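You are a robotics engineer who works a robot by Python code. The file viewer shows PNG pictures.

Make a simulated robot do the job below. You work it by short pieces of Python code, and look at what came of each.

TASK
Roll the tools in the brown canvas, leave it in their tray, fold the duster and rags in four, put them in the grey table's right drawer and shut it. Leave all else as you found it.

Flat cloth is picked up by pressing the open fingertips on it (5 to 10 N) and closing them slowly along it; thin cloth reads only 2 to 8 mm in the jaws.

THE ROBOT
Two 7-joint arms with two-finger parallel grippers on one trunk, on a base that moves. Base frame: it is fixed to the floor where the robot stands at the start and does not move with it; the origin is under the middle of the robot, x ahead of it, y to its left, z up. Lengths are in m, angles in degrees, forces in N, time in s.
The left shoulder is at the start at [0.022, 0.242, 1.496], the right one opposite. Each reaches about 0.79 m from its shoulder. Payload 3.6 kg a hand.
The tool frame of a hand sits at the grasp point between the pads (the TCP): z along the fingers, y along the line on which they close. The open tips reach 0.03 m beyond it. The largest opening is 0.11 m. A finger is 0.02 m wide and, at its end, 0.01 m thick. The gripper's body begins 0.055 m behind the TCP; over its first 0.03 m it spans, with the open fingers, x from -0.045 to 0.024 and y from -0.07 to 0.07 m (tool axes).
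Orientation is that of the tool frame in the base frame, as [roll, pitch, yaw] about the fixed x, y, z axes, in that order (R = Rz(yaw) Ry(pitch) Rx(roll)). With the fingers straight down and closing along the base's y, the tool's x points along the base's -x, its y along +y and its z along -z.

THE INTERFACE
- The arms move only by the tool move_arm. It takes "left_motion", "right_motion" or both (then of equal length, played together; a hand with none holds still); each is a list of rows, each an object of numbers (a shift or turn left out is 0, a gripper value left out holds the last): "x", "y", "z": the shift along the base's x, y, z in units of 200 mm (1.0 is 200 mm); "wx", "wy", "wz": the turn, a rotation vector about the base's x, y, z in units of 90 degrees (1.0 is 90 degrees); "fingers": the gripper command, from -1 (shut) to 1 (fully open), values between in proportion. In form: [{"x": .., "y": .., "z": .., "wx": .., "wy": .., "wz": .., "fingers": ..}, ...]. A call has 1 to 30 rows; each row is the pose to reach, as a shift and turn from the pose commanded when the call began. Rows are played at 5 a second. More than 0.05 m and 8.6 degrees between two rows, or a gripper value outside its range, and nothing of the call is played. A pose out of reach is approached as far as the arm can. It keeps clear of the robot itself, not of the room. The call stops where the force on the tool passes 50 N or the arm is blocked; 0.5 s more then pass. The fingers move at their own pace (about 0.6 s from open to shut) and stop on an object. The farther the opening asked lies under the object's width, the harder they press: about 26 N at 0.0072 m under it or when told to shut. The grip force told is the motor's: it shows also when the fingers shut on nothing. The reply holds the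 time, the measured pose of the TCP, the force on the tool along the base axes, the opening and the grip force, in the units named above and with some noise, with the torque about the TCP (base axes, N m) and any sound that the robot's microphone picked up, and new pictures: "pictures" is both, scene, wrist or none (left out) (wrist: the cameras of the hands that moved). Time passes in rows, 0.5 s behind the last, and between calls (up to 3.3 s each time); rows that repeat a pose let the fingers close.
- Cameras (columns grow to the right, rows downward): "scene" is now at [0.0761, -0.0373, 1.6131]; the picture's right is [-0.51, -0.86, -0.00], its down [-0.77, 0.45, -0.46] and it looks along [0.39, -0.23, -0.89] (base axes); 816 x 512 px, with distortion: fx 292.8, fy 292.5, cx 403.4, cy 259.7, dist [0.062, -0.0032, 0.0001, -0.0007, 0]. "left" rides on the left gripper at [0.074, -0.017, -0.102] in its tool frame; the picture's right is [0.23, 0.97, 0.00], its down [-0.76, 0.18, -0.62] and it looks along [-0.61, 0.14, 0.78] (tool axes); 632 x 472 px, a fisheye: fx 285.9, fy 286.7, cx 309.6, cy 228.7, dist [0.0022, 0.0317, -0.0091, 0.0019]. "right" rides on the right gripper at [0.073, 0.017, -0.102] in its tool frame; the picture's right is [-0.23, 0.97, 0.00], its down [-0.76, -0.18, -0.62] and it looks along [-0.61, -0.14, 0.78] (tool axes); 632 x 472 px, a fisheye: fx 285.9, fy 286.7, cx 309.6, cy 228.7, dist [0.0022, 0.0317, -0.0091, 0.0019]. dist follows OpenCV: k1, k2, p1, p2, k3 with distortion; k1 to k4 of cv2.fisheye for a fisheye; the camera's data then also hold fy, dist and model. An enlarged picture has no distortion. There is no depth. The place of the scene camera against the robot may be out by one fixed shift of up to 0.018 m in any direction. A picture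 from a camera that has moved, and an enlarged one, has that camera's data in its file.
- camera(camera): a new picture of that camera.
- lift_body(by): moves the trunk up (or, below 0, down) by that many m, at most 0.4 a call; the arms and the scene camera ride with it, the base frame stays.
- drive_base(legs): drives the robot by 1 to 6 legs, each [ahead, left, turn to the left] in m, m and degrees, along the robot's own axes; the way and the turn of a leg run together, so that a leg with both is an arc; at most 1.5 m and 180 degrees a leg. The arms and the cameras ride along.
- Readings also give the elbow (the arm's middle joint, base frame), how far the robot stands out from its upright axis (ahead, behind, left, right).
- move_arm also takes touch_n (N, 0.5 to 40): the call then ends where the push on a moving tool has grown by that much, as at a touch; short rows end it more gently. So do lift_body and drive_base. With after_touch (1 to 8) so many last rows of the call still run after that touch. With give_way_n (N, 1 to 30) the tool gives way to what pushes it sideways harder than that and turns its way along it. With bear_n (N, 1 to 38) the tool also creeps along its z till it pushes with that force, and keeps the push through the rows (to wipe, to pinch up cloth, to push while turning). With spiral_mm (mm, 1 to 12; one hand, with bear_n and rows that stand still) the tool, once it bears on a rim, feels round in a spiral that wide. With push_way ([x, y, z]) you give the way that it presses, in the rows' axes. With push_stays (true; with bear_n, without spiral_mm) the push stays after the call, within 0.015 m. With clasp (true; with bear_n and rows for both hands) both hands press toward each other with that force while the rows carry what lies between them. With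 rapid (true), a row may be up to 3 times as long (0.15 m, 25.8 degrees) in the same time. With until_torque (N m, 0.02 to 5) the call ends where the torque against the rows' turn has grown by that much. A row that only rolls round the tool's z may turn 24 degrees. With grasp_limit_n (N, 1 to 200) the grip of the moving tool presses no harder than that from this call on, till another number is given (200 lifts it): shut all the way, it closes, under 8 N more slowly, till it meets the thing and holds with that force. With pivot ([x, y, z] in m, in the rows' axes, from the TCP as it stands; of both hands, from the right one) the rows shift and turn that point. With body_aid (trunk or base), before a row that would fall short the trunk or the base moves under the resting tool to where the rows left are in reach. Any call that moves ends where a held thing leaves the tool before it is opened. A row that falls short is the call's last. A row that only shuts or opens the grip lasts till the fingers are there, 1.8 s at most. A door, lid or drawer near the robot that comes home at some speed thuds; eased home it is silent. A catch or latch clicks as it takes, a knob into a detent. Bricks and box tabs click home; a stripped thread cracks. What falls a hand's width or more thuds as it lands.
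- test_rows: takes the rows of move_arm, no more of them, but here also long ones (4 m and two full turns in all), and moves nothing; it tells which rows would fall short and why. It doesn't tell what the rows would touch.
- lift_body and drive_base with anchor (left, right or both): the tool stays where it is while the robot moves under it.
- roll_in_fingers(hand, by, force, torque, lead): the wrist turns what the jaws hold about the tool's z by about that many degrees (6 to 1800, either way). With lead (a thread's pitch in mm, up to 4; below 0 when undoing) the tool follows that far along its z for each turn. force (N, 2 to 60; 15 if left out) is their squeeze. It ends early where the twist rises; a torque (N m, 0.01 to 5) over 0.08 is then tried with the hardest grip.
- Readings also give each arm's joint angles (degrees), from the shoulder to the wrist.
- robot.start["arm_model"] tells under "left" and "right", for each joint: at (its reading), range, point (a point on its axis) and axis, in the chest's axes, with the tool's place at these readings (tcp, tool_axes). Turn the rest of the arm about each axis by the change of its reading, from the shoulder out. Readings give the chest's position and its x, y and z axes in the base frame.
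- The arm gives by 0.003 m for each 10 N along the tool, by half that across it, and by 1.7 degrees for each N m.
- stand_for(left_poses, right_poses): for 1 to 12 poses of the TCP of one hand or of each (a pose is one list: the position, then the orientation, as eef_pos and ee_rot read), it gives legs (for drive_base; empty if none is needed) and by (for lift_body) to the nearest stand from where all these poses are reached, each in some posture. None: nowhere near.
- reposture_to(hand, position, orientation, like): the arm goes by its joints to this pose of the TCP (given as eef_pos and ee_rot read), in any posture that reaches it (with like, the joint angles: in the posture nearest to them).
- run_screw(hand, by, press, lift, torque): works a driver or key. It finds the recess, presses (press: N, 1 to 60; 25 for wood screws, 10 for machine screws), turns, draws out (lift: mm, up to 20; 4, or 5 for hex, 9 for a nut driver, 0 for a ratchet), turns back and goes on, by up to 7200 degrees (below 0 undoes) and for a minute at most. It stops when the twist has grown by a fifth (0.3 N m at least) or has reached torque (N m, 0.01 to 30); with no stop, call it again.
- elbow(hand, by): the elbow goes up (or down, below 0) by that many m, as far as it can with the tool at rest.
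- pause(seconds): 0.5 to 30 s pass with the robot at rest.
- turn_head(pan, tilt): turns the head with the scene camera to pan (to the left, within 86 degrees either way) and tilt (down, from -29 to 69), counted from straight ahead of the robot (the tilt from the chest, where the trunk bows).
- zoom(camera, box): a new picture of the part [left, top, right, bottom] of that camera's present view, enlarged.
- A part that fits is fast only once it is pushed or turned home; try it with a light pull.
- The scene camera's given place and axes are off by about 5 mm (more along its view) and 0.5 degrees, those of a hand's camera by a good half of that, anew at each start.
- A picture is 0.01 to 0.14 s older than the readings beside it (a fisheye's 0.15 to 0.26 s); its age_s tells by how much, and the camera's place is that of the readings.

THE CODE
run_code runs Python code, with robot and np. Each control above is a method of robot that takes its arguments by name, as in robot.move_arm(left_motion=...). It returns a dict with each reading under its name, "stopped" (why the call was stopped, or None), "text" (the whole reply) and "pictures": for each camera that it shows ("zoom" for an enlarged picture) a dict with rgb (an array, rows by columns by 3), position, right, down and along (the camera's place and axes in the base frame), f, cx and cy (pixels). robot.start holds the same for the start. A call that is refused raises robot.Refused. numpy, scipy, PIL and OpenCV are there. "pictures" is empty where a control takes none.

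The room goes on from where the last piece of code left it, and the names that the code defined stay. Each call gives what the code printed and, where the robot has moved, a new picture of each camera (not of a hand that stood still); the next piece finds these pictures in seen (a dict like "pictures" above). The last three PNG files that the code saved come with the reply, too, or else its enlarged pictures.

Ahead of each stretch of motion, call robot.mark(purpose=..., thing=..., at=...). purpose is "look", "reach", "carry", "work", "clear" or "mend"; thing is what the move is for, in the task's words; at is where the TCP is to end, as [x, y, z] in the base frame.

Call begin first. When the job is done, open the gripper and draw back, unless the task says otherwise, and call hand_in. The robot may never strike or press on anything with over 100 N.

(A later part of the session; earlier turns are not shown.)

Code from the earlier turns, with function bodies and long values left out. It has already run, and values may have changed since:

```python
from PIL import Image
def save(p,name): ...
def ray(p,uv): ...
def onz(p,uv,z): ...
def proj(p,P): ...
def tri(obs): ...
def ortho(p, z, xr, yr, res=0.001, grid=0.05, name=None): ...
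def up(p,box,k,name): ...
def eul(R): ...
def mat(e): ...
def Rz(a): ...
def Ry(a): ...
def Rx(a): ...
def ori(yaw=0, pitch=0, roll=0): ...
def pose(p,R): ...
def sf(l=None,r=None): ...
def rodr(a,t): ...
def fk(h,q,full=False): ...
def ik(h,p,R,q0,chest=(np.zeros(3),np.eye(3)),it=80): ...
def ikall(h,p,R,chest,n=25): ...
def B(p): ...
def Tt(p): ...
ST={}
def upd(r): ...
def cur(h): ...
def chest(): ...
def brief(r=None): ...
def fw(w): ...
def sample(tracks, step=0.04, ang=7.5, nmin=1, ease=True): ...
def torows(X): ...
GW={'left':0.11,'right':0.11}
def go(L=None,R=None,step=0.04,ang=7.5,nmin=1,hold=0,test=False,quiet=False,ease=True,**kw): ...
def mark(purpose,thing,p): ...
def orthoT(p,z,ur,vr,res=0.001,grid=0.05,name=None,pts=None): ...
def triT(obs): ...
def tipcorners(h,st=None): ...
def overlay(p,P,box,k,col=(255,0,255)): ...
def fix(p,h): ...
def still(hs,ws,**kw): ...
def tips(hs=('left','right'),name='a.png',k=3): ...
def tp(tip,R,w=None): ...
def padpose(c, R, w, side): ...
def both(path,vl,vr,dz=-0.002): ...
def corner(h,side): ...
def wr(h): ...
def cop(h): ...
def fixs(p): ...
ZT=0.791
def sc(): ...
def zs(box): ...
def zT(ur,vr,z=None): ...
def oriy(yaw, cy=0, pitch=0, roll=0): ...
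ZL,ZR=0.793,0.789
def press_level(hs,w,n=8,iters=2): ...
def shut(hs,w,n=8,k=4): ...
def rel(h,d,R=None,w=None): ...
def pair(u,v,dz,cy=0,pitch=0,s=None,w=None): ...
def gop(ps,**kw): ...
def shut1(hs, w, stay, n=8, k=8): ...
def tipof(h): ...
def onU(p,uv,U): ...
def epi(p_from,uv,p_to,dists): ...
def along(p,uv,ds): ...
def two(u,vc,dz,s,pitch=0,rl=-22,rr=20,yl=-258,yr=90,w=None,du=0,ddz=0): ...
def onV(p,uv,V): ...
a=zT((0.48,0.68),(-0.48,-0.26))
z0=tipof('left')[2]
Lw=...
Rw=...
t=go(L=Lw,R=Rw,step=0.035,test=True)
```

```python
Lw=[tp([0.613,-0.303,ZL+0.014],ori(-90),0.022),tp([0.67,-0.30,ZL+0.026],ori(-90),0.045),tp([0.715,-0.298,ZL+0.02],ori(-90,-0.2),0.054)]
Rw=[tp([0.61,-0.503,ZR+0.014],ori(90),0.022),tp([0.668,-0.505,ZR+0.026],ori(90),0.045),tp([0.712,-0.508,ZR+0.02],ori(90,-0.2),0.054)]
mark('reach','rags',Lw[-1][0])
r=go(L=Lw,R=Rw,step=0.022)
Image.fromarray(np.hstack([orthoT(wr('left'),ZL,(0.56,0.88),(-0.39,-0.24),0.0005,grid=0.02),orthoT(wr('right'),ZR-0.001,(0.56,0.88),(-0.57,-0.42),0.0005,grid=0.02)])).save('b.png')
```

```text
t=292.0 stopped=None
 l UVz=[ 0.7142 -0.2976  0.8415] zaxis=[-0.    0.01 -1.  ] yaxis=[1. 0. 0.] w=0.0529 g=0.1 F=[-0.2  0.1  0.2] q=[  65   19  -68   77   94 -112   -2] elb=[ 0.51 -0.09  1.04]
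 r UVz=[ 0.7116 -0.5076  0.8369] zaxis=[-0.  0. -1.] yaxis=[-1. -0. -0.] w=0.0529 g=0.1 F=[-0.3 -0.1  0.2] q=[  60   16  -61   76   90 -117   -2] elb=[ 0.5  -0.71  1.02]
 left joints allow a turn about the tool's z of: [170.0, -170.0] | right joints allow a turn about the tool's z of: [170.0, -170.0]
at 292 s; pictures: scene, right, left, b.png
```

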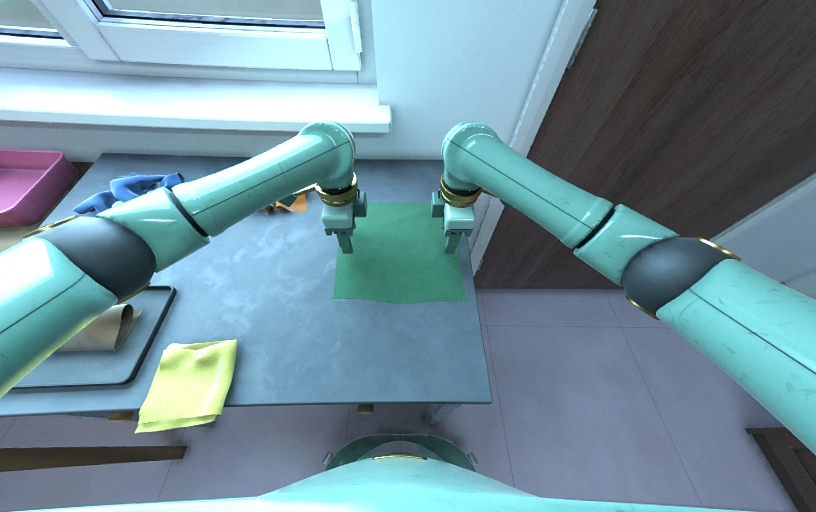

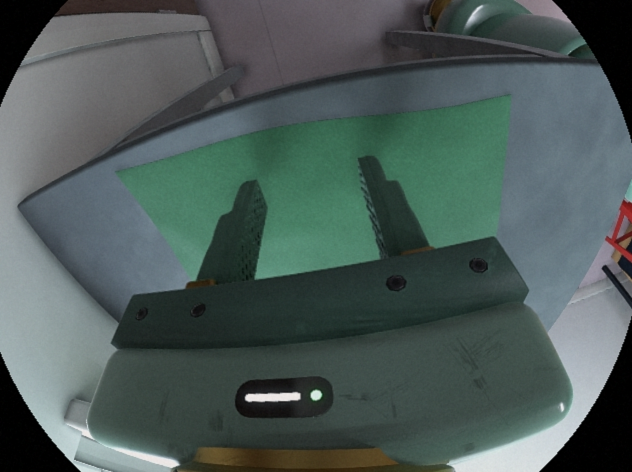

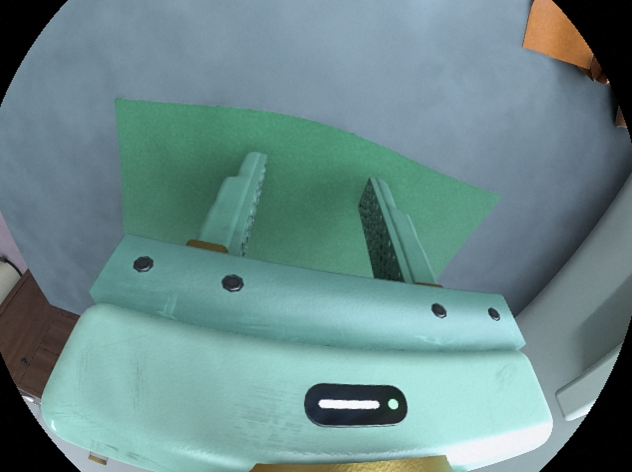

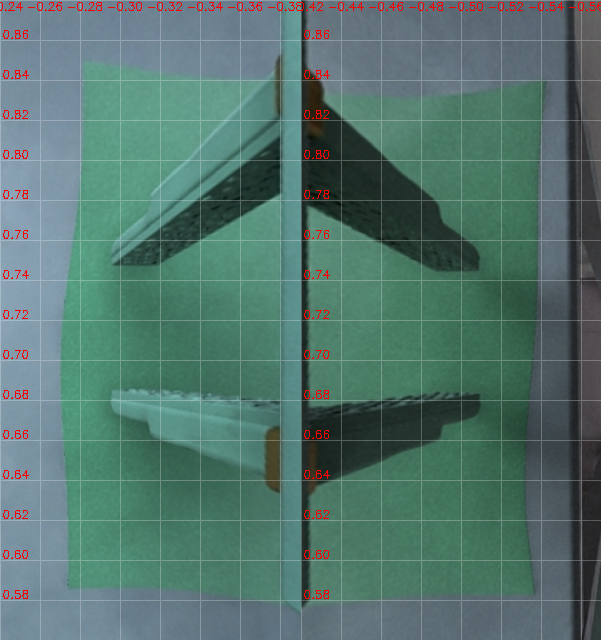

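```python
pl=np.array([0.716,-0.296]);pr=np.array([0.710,-0.510])
Lw=[tp([*pl,ZL+0.005],ori(-90,-0.2),0.054)];Rw=[tp([*pr,ZR+0.003],ori(90,-0.2),0.054)]
mark('reach','rags',Lw[-1][0])
r=go(L=Lw,R=Rw,step=0.008,quiet=True)
mark('work','rags',Lw[-1][0]+[-0.025,0,-0.004])
press_level(['left','right'],0.054,n=8,iters=2)
def close1(hs,w0,w1,stay,n=8,dw=0.005):
    rows={}; k=int(round((w0-w1)/dw))
    for h in hs:
        R=mat(ST[h+'_ee_rot']); y=R[:,1].copy(); y[2]=0; y*=np.sign(y@B(stay)); L=[]
        for i in range(1,k+1):
            wi=w0+(w1-w0)*i/k; d=y*min((w0-max(w1,0.004))/2,(w0-wi)/2+dw/2)/0.2
            L.append(dict(x=float(d[0]),y=float(d[1]),fingers=fw(wi)))
        rows[h+'_motion']=L; GW[h]=w1
    r=upd(robot.move_arm(**rows,bear_n=n)); brief(r); return r
close1(['left','right'],0.054,0.029,[-1,0,0])
tips(); a=zT((0.6,0.82),(-0.55,-0.26)); save(a,'b.png')
```

```text
left press 8.0 share -0.95 z 0.7933
right press 8.2 share 1.07 z 0.7884
left press 7.8 share 0.34 z 0.7933
right press 7.5 share 1.15 z 0.7884
left press 7.7 share 0.32 z 0.7933
right press 7.2 share 0.79 z 0.7884
t=297.1 stopped=None
 l UVz=[ 0.7043 -0.2965  0.8233] zaxis=[ 0.01 -0.   -1.  ] yaxis=[1.   0.   0.01] w=0.0281 g=0.0 F=[1.9 0.2 7.5] q=[  62   20  -68   78   91 -110   -3] elb=[ 0.5  -0.09  1.03]
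 r UVz=[ 0.6986 -0.5103  0.818 ] zaxis=[-0.01  0.01 -1.  ] yaxis=[-1.    0.    0.01] w=0.0278 g=0.1 F=[1.4 0.3 8.7] q=[  58   17  -61   78   88 -115   -2] elb=[ 0.5  -0.72  1.01]
 left joints allow a turn about the tool's z of: [160.0, -170.0] | right joints allow a turn about the tool's z of: [170.0, -170.0]
at 297 s; pictures: scene, right, left, a.png, b.png
```

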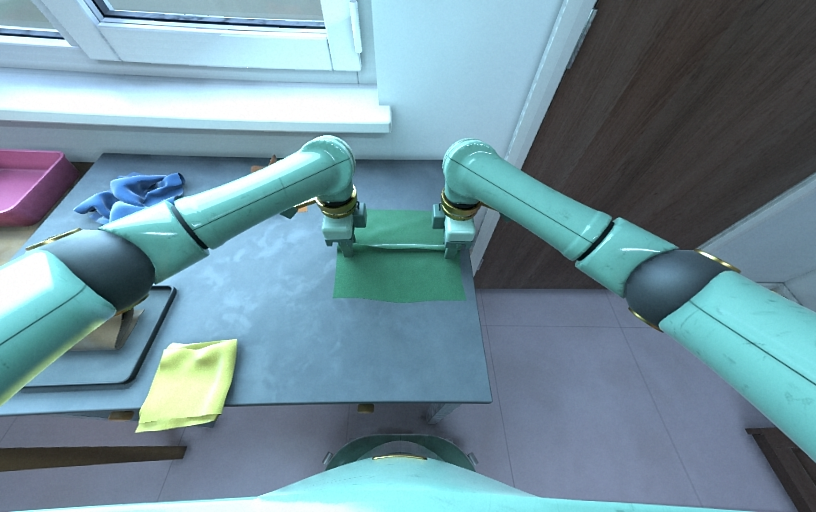

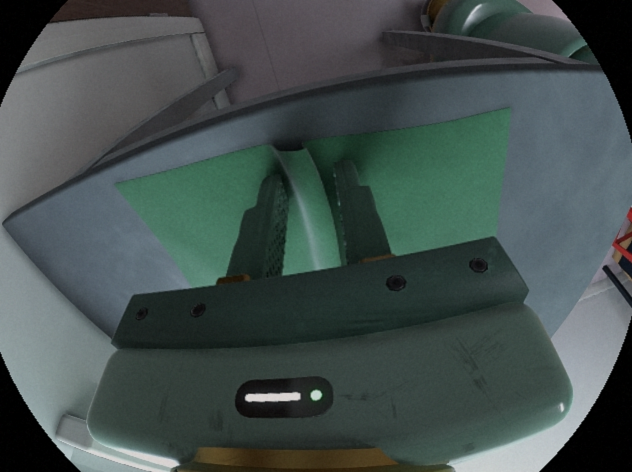

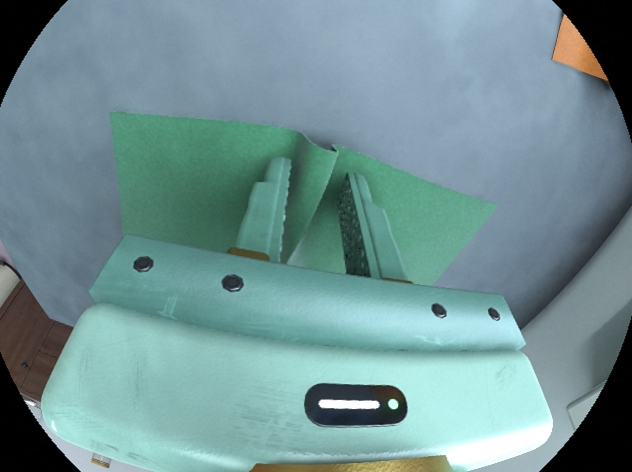

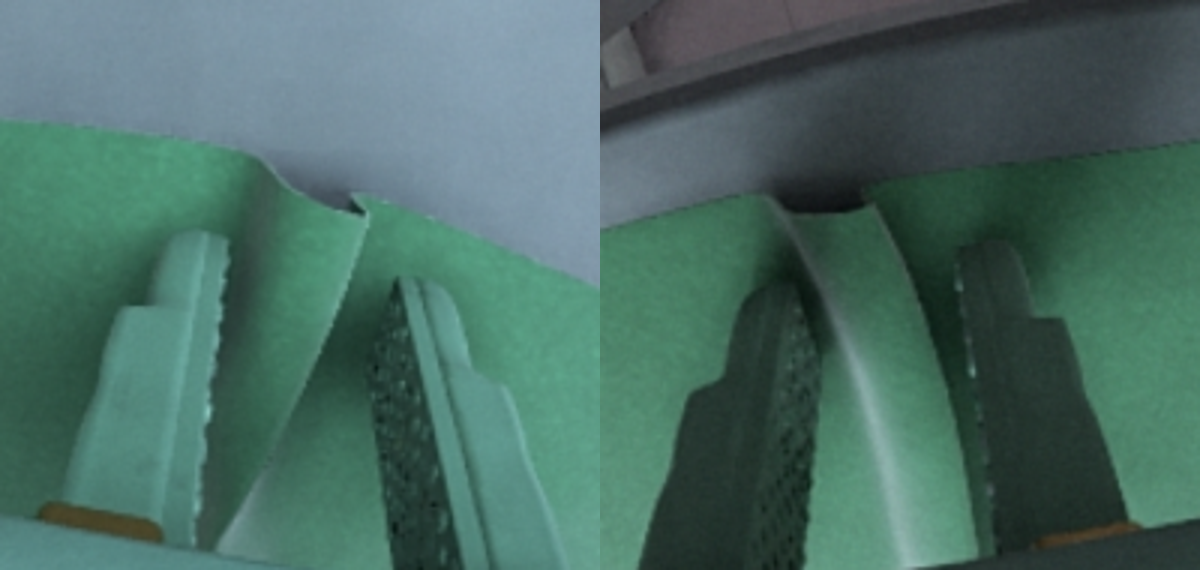

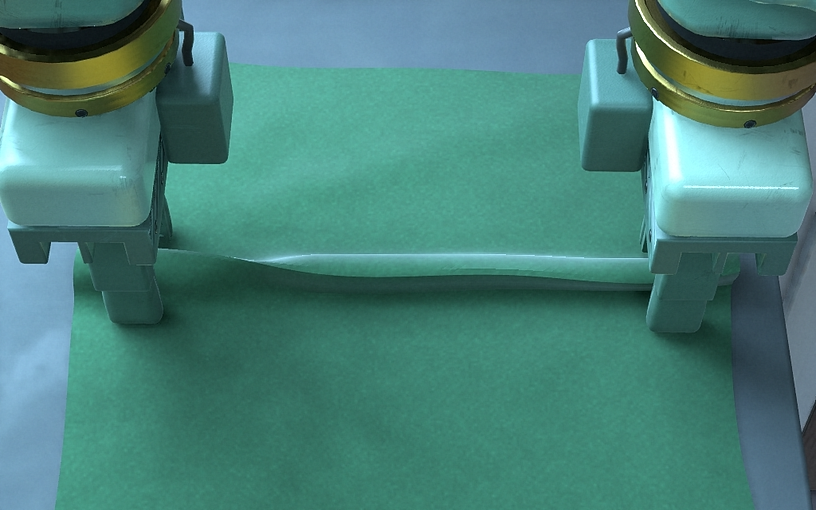

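```python
close1(['left','right'],0.029,0.0,[-1,0,0],dw=0.0058)
tips(); a=zT((0.6,0.82),(-0.55,-0.26)); save(a,'b.png')
```

```text
t=298.8 stopped=None
 l UVz=[ 0.6918 -0.2968  0.8232] zaxis=[ 0.   -0.01 -1.  ] yaxis=[1. 0. 0.] w=0.0026 g=10.7 F=[-0.3  0.2  9.8] q=[  62   21  -68   82   92 -110   -1] elb=[ 0.5  -0.08  1.03]
 r UVz=[ 0.6853 -0.5099  0.8185] zaxis=[-0.  0. -1.] yaxis=[-1. -0.  0.] w=0.0074 g=23.0 F=[1.7 0.7 8.5] q=[  56   18  -62   82   88 -116    1] elb=[ 0.49 -0.72  1.  ]
 left joints allow a turn about the tool's z of: [170.0, -170.0] | right joints allow a turn about the tool's z of: [170.0, -170.0]
at 299 s; pictures: scene, right, left, a.png, b.png
```

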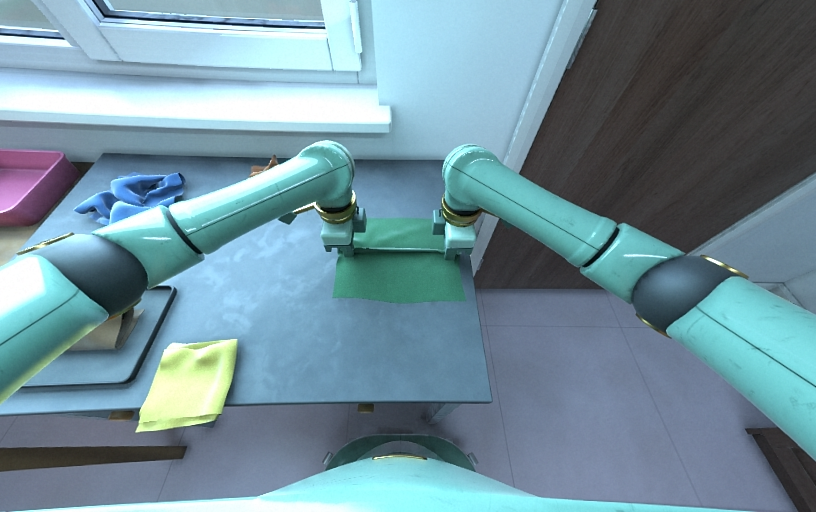

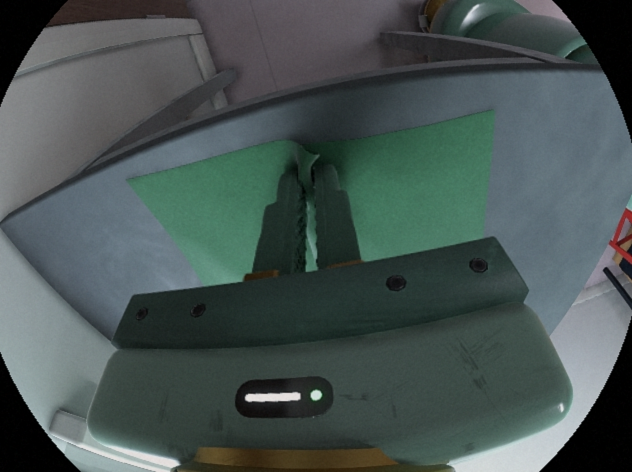

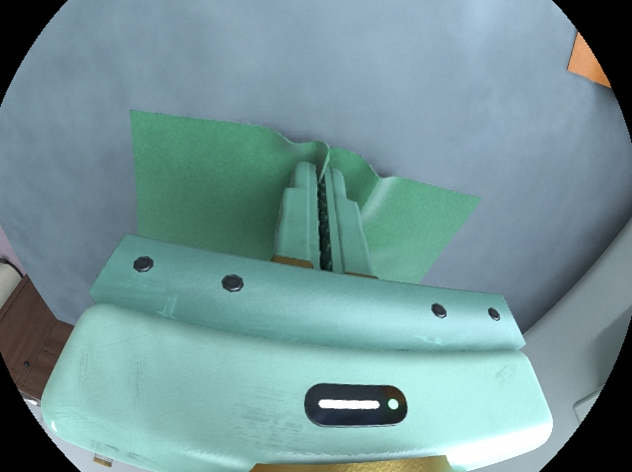

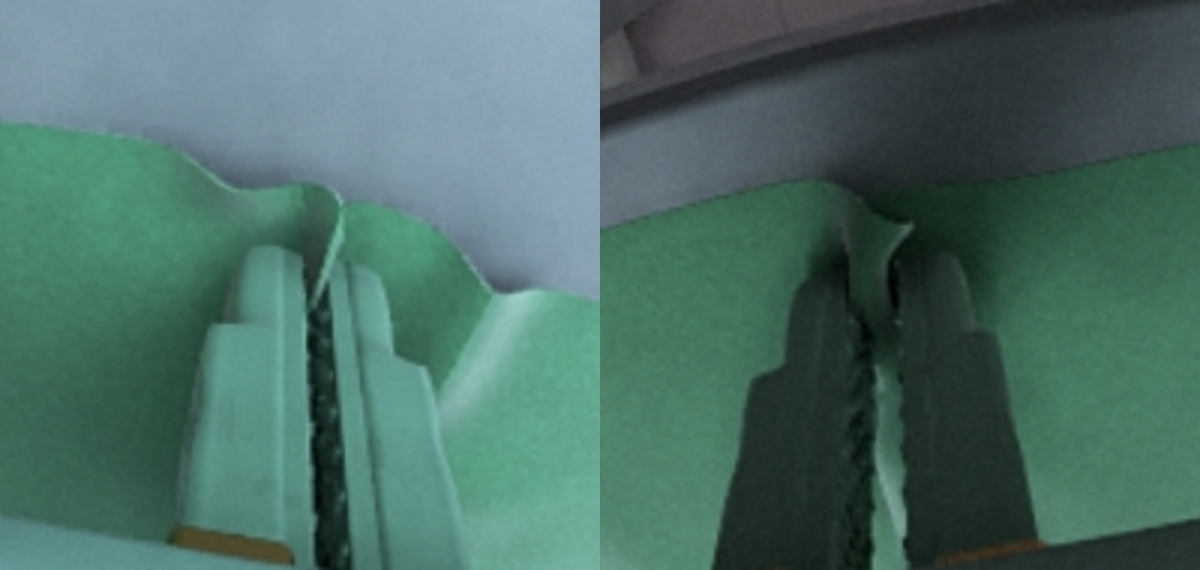

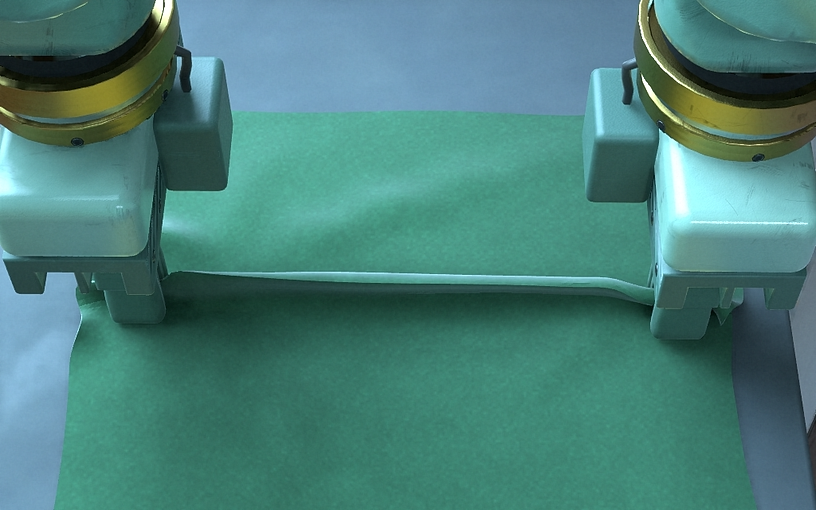

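```python
sep=0.214; vc=-0.4445
ps=[pair(0.688,-0.4035,0.04),pair(0.66,-0.41,0.115),pair(0.56,-0.435,0.14,0,4,s=sep+0.002),pair(0.485,vc,0.128,0,8,s=sep+0.002)]
t=gop(ps,step=0.025,test=True)
if 'every row' in t['text']:
    mark('work','rags',ps[-1][0][0])
    r=gop(ps,step=0.025,hold=2)
    tips()
```

```text
13 rows: every row is in reach
t=302.0 stopped=None
 l UVz=[ 0.4888 -0.3359  0.9465] zaxis=[-0.14  0.   -0.99] yaxis=[ 0.99  0.   -0.14] w=0.0022 g=9.4 F=[ 0.2 -2.1  0.2] q=[  78   27  -83  128  124 -120   50] elb=[ 0.53 -0.05  1.1 ]
 r UVz=[ 0.4893 -0.5532  0.9427] zaxis=[-0.14  0.   -0.99] yaxis=[-0.99  0.    0.14] w=0.0022 g=10.1 F=[0.4 2.  0. ] q=[  69   42  -74  134  126 -127   45] elb=[ 0.48 -0.84  1.08]
 left joints allow a turn about the tool's z of: [250.0, -180.0] | right joints allow a turn about the tool's z of: [140.0, -240.0]
at 302 s; pictures: scene, right, left, a.png
```

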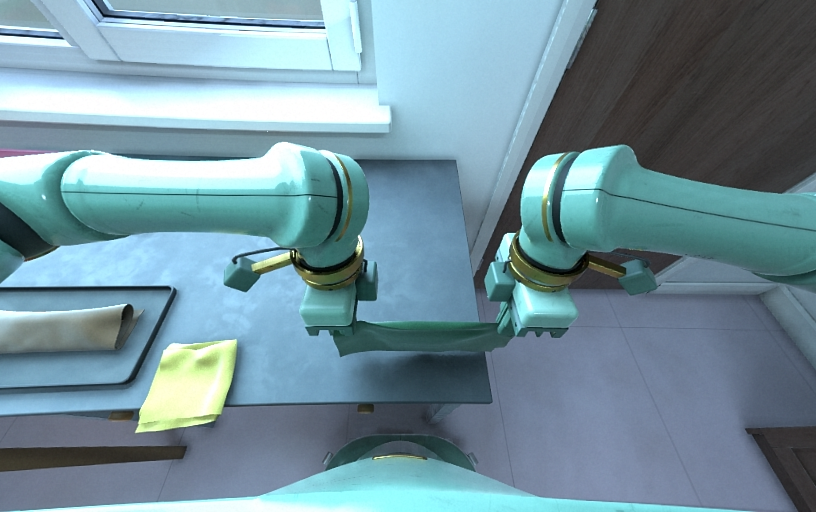

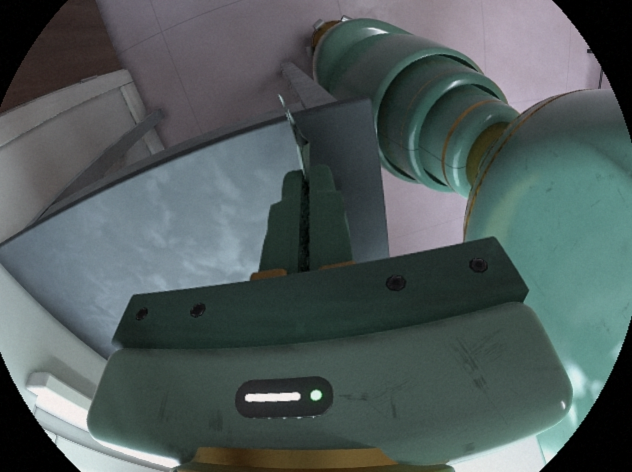

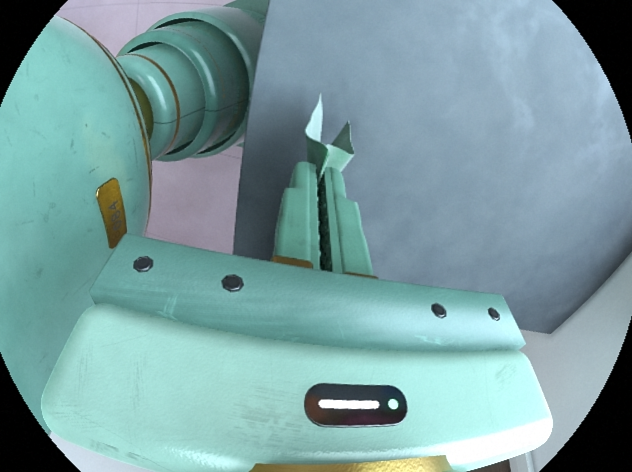

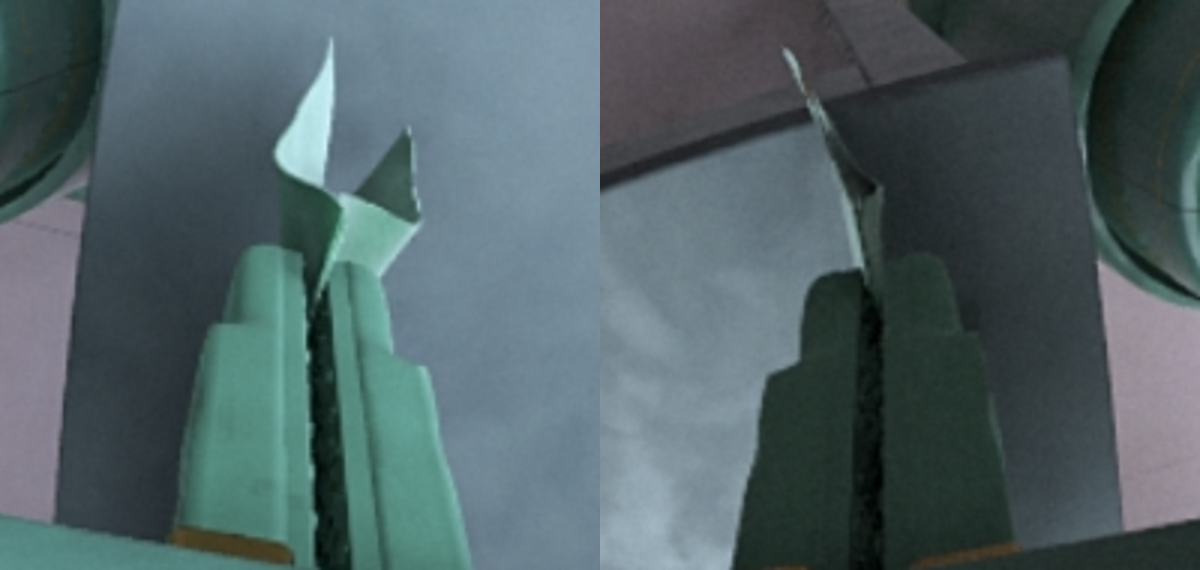

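```python
print(sep,vc,GW)
print(cur('left'),cur('right'))
print(tipof('left'),tipof('right'))
p=sc(); save(p['rgb'],'s.png') if False else None
```

```text
0.214 -0.4445 {'left': 0.0, 'right': 0.0}
(array([ 0.4888, -0.3359,  0.9465]), array([[ 0.0941,  0.9857, -0.14  ],
       [ 0.9956, -0.0927,  0.0167],
       [ 0.0035, -0.1409, -0.99  ]])) (array([ 0.4893, -0.5532,  0.9427]), array([[-0.1011, -0.9847, -0.1417],
       [-0.9949,  0.0998,  0.0161],
       [-0.0017,  0.1426, -0.9898]]))
[ 0.4846 -0.3358  0.9168] [ 0.485  -0.5531  0.913 ]
at 302 s; pictures: none, as the robot has not moved
```

```python
s=sc(); Image.fromarray(s['rgb']).resize((1632,1024),Image.BICUBIC).save('s.png')
z=zT((0.36,0.70),(-0.62,-0.25)); Image.fromarray(z['rgb']).save('z.png')
a=robot.camera(camera='left')['pictures']['left']['rgb']; b=robot.camera(camera='right')['pictures']['right']['rgb']
Image.fromarray(np.hstack([a,b])).save('w.png')
```

```text
at 302 s; pictures: s.png, z.png, w.png
```

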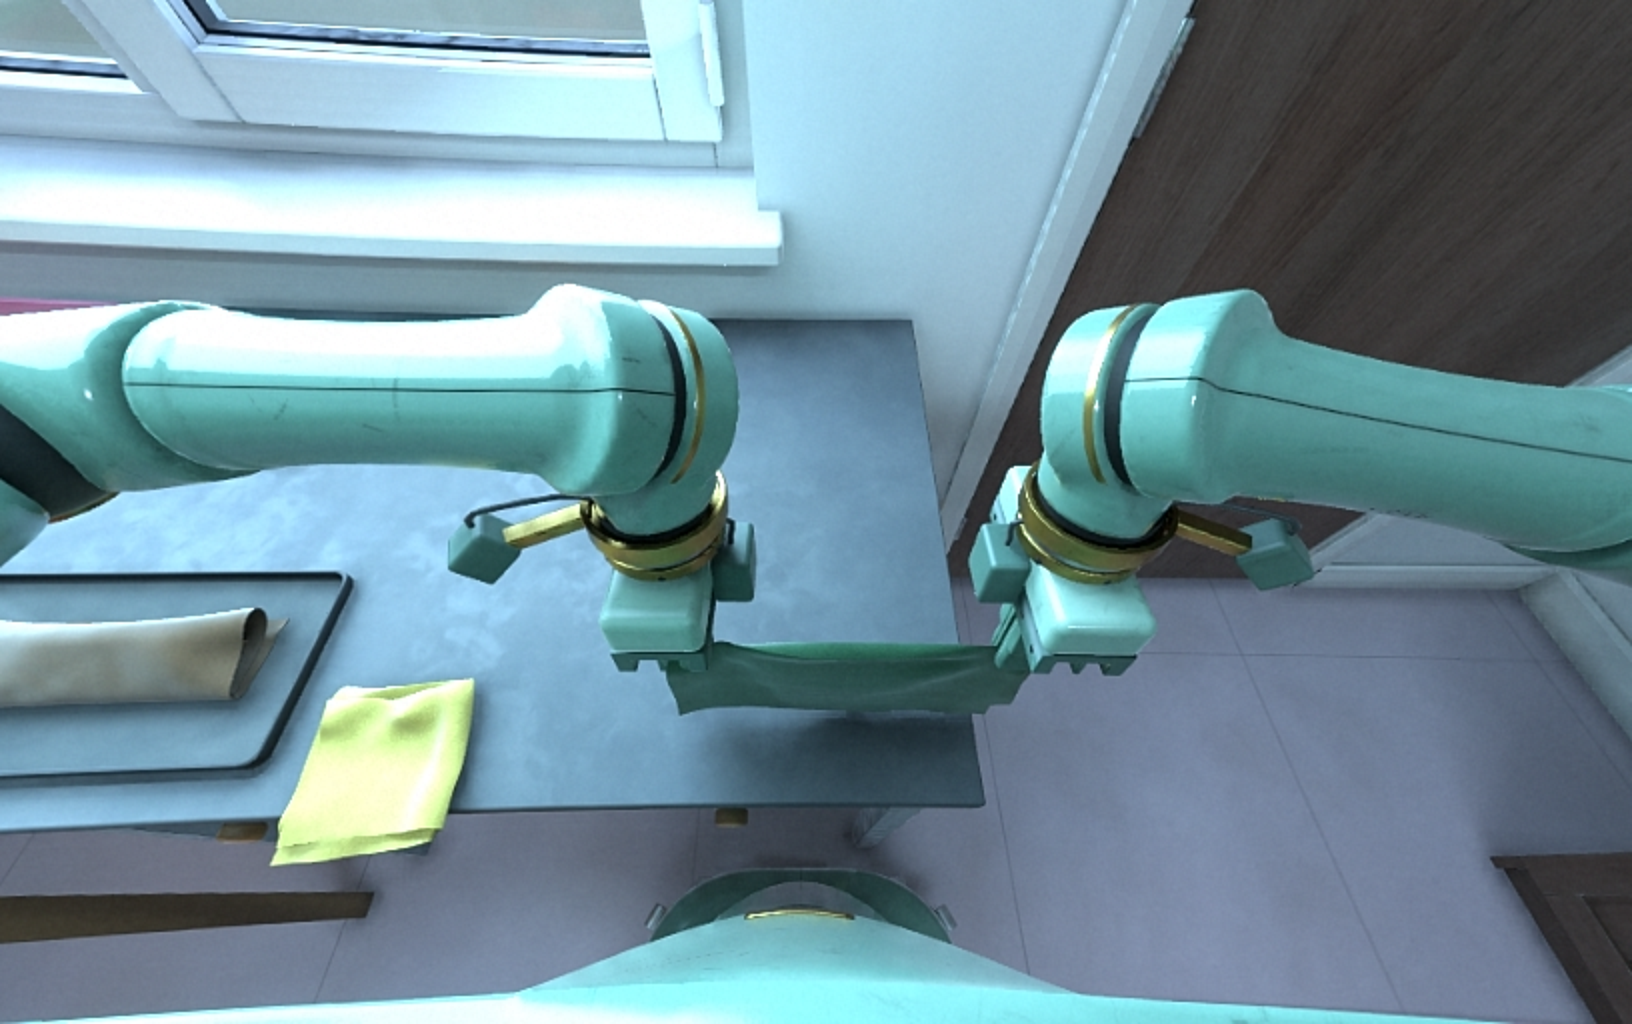

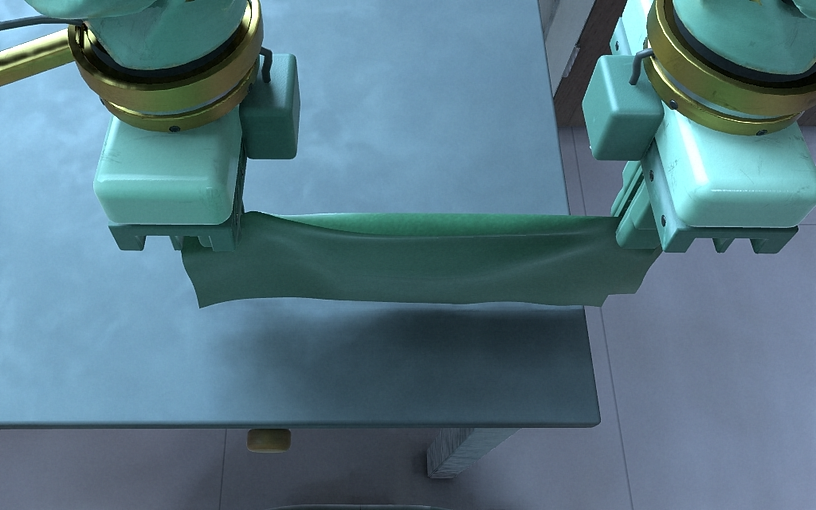

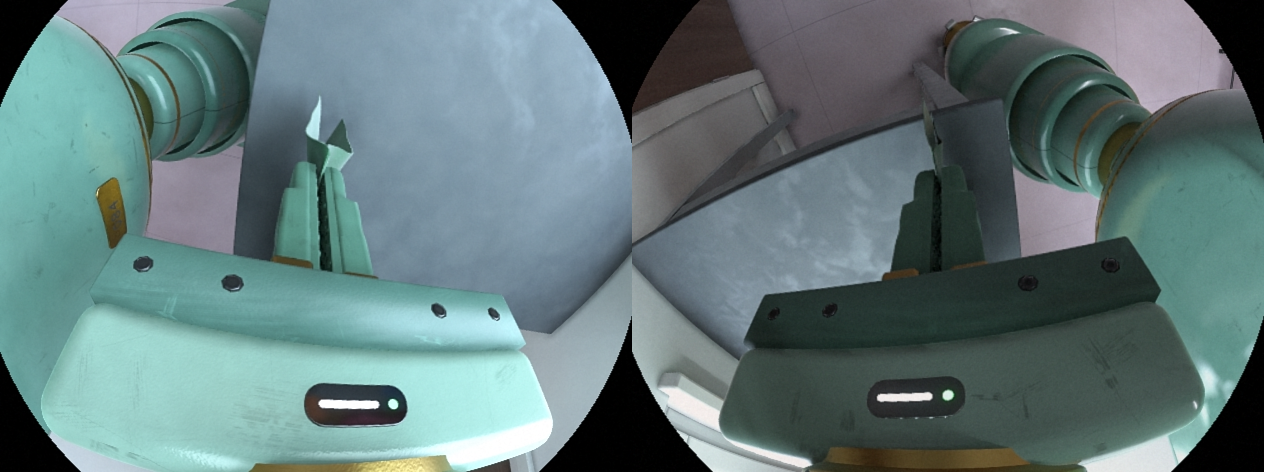

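```python
sep=0.215
path=[(0.497,0.112,8),(0.53,0.096,14),(0.565,0.072,22),(0.592,0.045,30),(0.606,0.024,35),(0.611,0.013,38)]
ps=[pair(u,vc,dz,0,p) for u,dz,p in path]
t=gop(ps,step=0.018,test=True)
```

```text
12 rows: every row is in reach
at 302 s; pictures: scene
```

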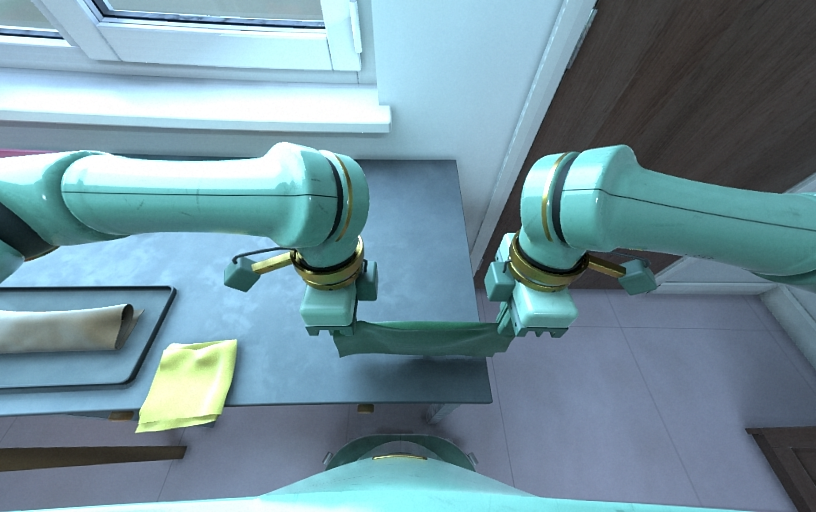

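```python
mark('work','green rag',ps[-1][1][0])
r=gop(ps,step=0.016)
z=zT((0.44,0.70),(-0.62,-0.27)); Image.fromarray(z['rgb']).save('z.png')
tips(name='a.png')
```

```text
t=305.4 stopped=None
 l UVz=[ 0.6293 -0.3366  0.8296] zaxis=[-0.62  0.   -0.79] yaxis=[ 0.79 -0.   -0.62] w=0.0026 g=10.0 F=[-0.2 -0.2  0.6] q=[  70    7  -80   52  140 -133    5] elb=[ 0.53 -0.16  1.05]
 r UVz=[ 0.6289 -0.5517  0.8254] zaxis=[-0.62 -0.   -0.78] yaxis=[-0.78 -0.01  0.62] w=0.0022 g=10.5 F=[ 1.   0.3 -0.6] q=[  66   17  -74   60  140 -139    6] elb=[ 0.52 -0.72  1.04]
 left joints allow a turn about the tool's z of: [200.0, -190.0] | right joints allow a turn about the tool's z of: [190.0, -190.0]
at 305 s; pictures: scene, right, left, z.png, a.png
```

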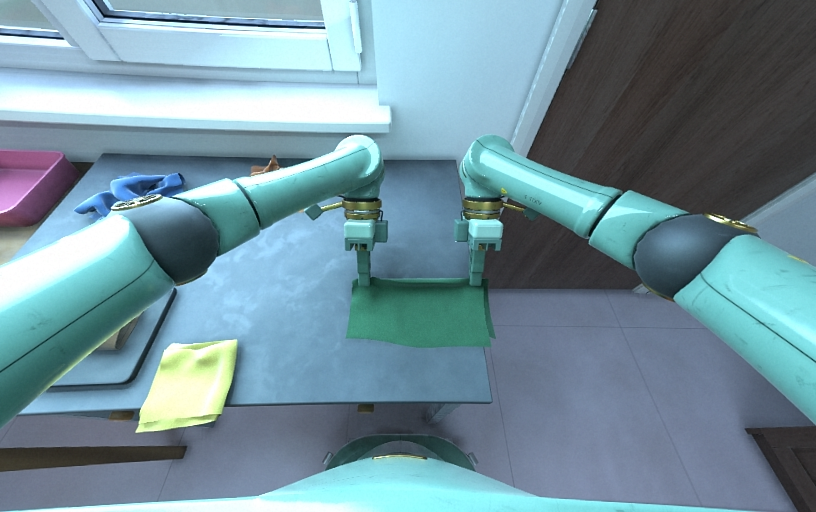

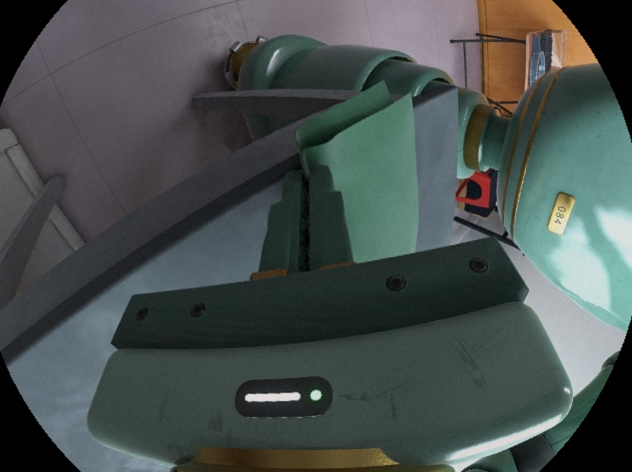

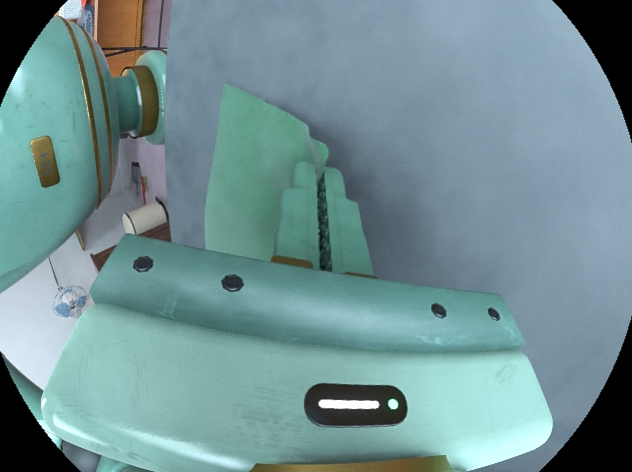

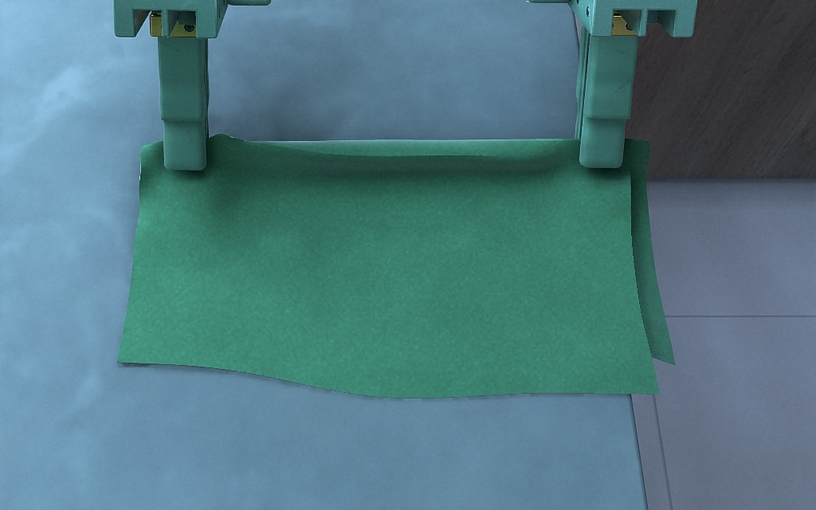

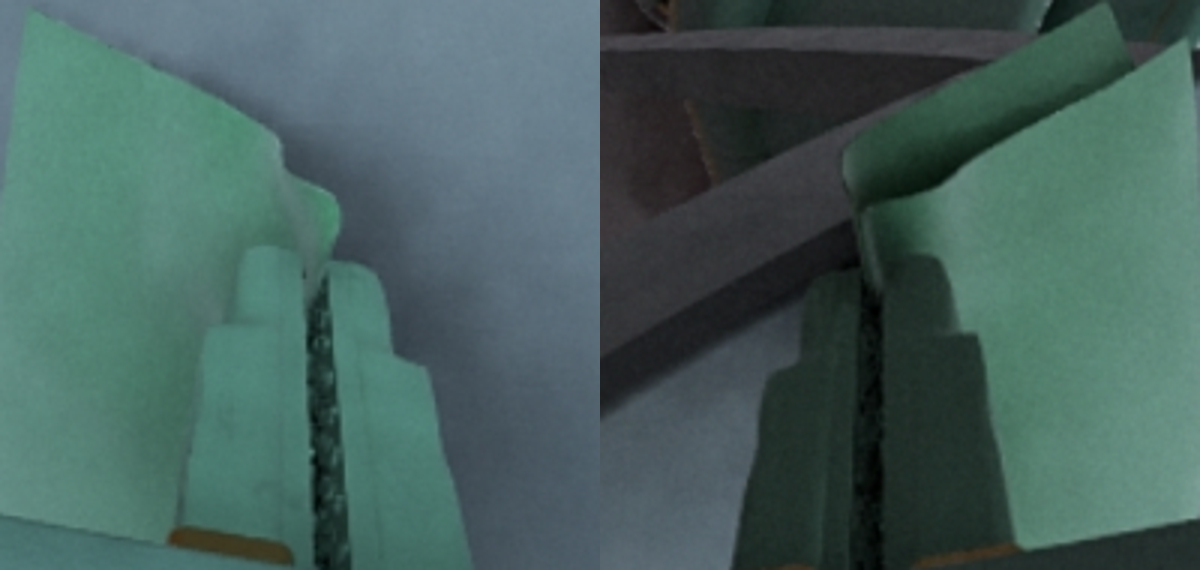

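```python
mark('clear','green rag',pair(0.66,vc,0.07,0,30)[1][0])
ps=[pair(0.613,vc,0.015,0,38,w=0.008),pair(0.617,vc,0.018,0,38,w=0.018),pair(0.635,vc,0.03,0,38,w=0.018),pair(0.655,vc,0.055,0,34,w=0.02),pair(0.66,vc,0.08,0,25,w=0.025)]
r=gop(ps,step=0.012)
z=zT((0.44,0.70),(-0.62,-0.27)); Image.fromarray(z['rgb']).save('z.png')
orthoT(z,ZT,(0.46,0.68),(-0.62,-0.28),res=0.0004,grid=0.02,name='o.png');
```

```text
t=307.9 stopped=None
 l UVz=[ 0.6721 -0.3372  0.9003] zaxis=[-0.42  0.   -0.91] yaxis=[ 0.91 -0.   -0.42] w=0.0237 g=0.1 F=[-0.1  0.4  0.3] q=[  78   11  -78   63  135 -131   10] elb=[ 0.55 -0.13  1.09]
 r UVz=[ 0.6727 -0.5522  0.8963] zaxis=[-0.42 -0.   -0.91] yaxis=[-0.91  0.    0.42] w=0.0237 g=0.0 F=[ 0.9 -0.4 -0.3] q=[  74   21  -72   70  136 -137   10] elb=[ 0.53 -0.74  1.08]
 left joints allow a turn about the tool's z of: [200.0, -190.0] | right joints allow a turn about the tool's z of: [200.0, -200.0]
at 308 s; pictures: scene, right, left, z.png, o.png
```

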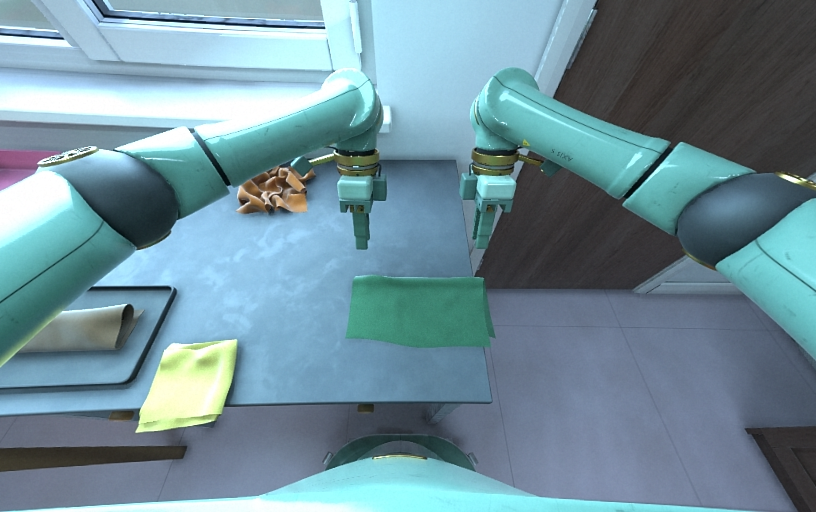

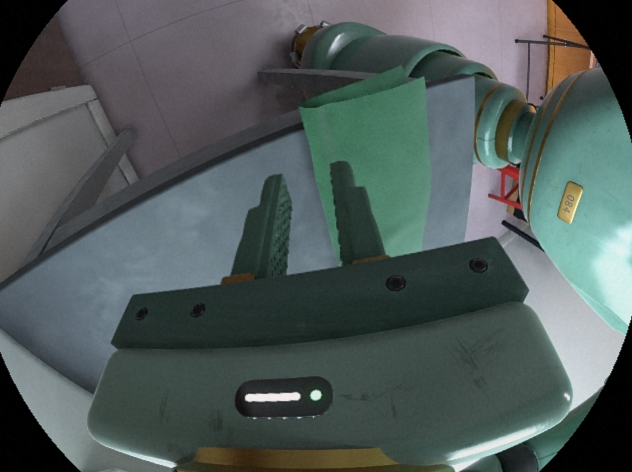

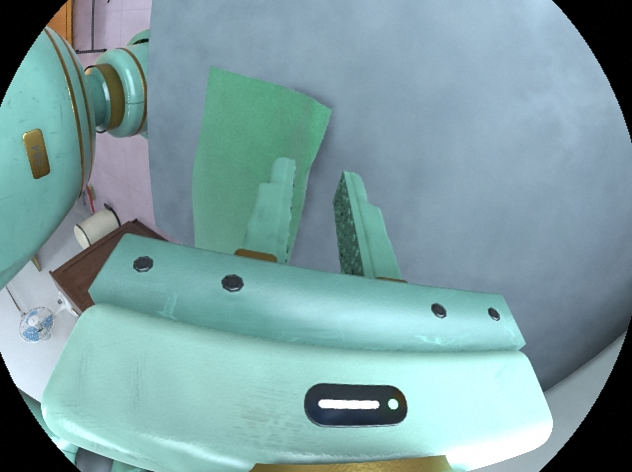

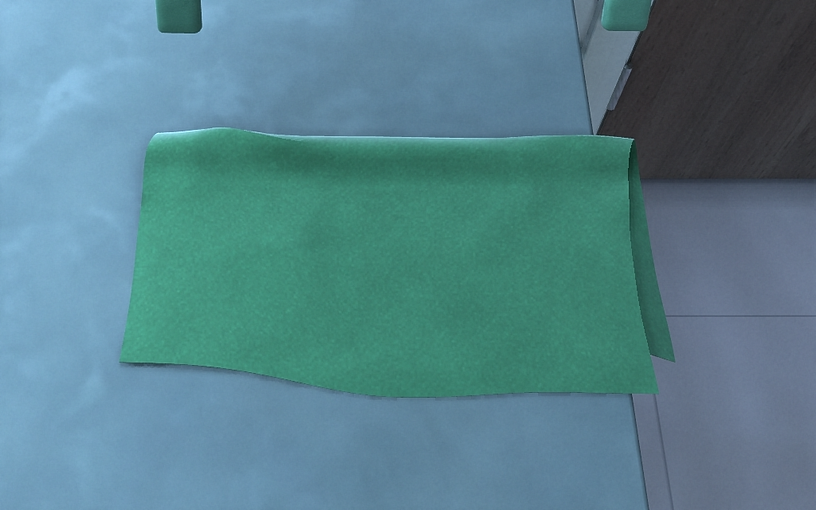

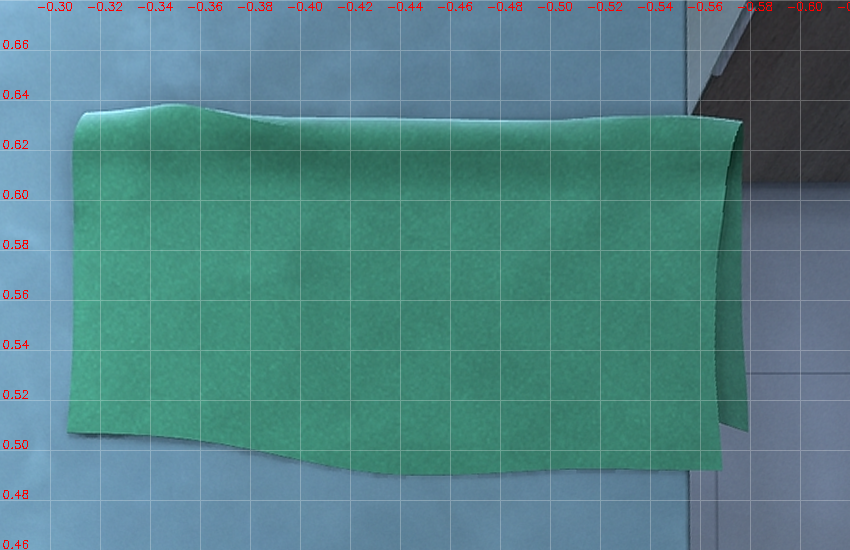

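```python
um=0.566
Rr=[tp([0.625,-0.595,0.865],ori(55,12,32),0.028),tp([0.58,-0.612,0.82],ori(12,2,70),0.03),tp([um,-0.592,0.7945],ori(0,0,80),0.03)]
Ll=[tp([0.655,-0.29,0.885],ori(-90,18),0.03),tp([0.64,-0.21,0.895],ori(-90,6),0.04),tp([0.63,-0.15,0.895],ori(-90,0),0.05)]
t=go(L=Ll,R=Rr,test=True)
```

```text
16 rows: every row is in reach
at 308 s; pictures: scene
```

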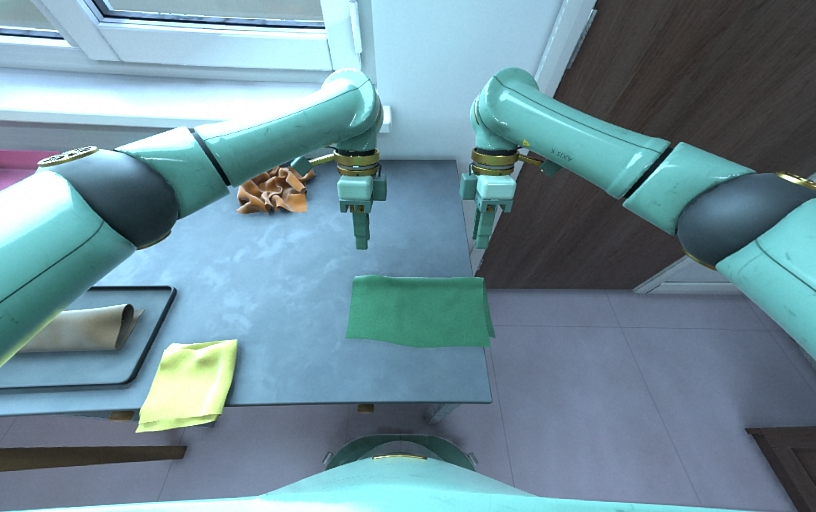

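```python
mark('reach','green rag',Rr[-1][0])
r=go(L=Ll,R=Rr)
z=zT((0.48,0.66),(-0.66,-0.48)); Image.fromarray(z['rgb']).save('z.png')
tips(('right',),name='a.png',k=4)
```

```text
t=311.6 stopped=None
 l UVz=[ 0.6311 -0.1496  0.9257] zaxis=[-0. -0. -1.] yaxis=[ 1.    0.01 -0.  ] w=0.0500 g=0.0 F=[-0.3  0.1  0.2] q=[  66   53  -64  111  112 -118    4] elb=[0.44 0.07 1.1 ]
 r UVz=[ 0.5658 -0.6213  0.7993] zaxis=[ 0.    0.98 -0.17] yaxis=[0.   0.17 0.98] w=0.0300 g=0.0 F=[ 1.   0.2 -2. ] q=[ 15  43 -30  78 155 -87   5] elb=[ 0.31 -0.85  0.96]
 left joints allow a turn about the tool's z of: [190.0, -170.0] | right joints allow a turn about the tool's z of: [170.0, -230.0]
at 312 s; pictures: scene, right, left, z.png, a.png
```

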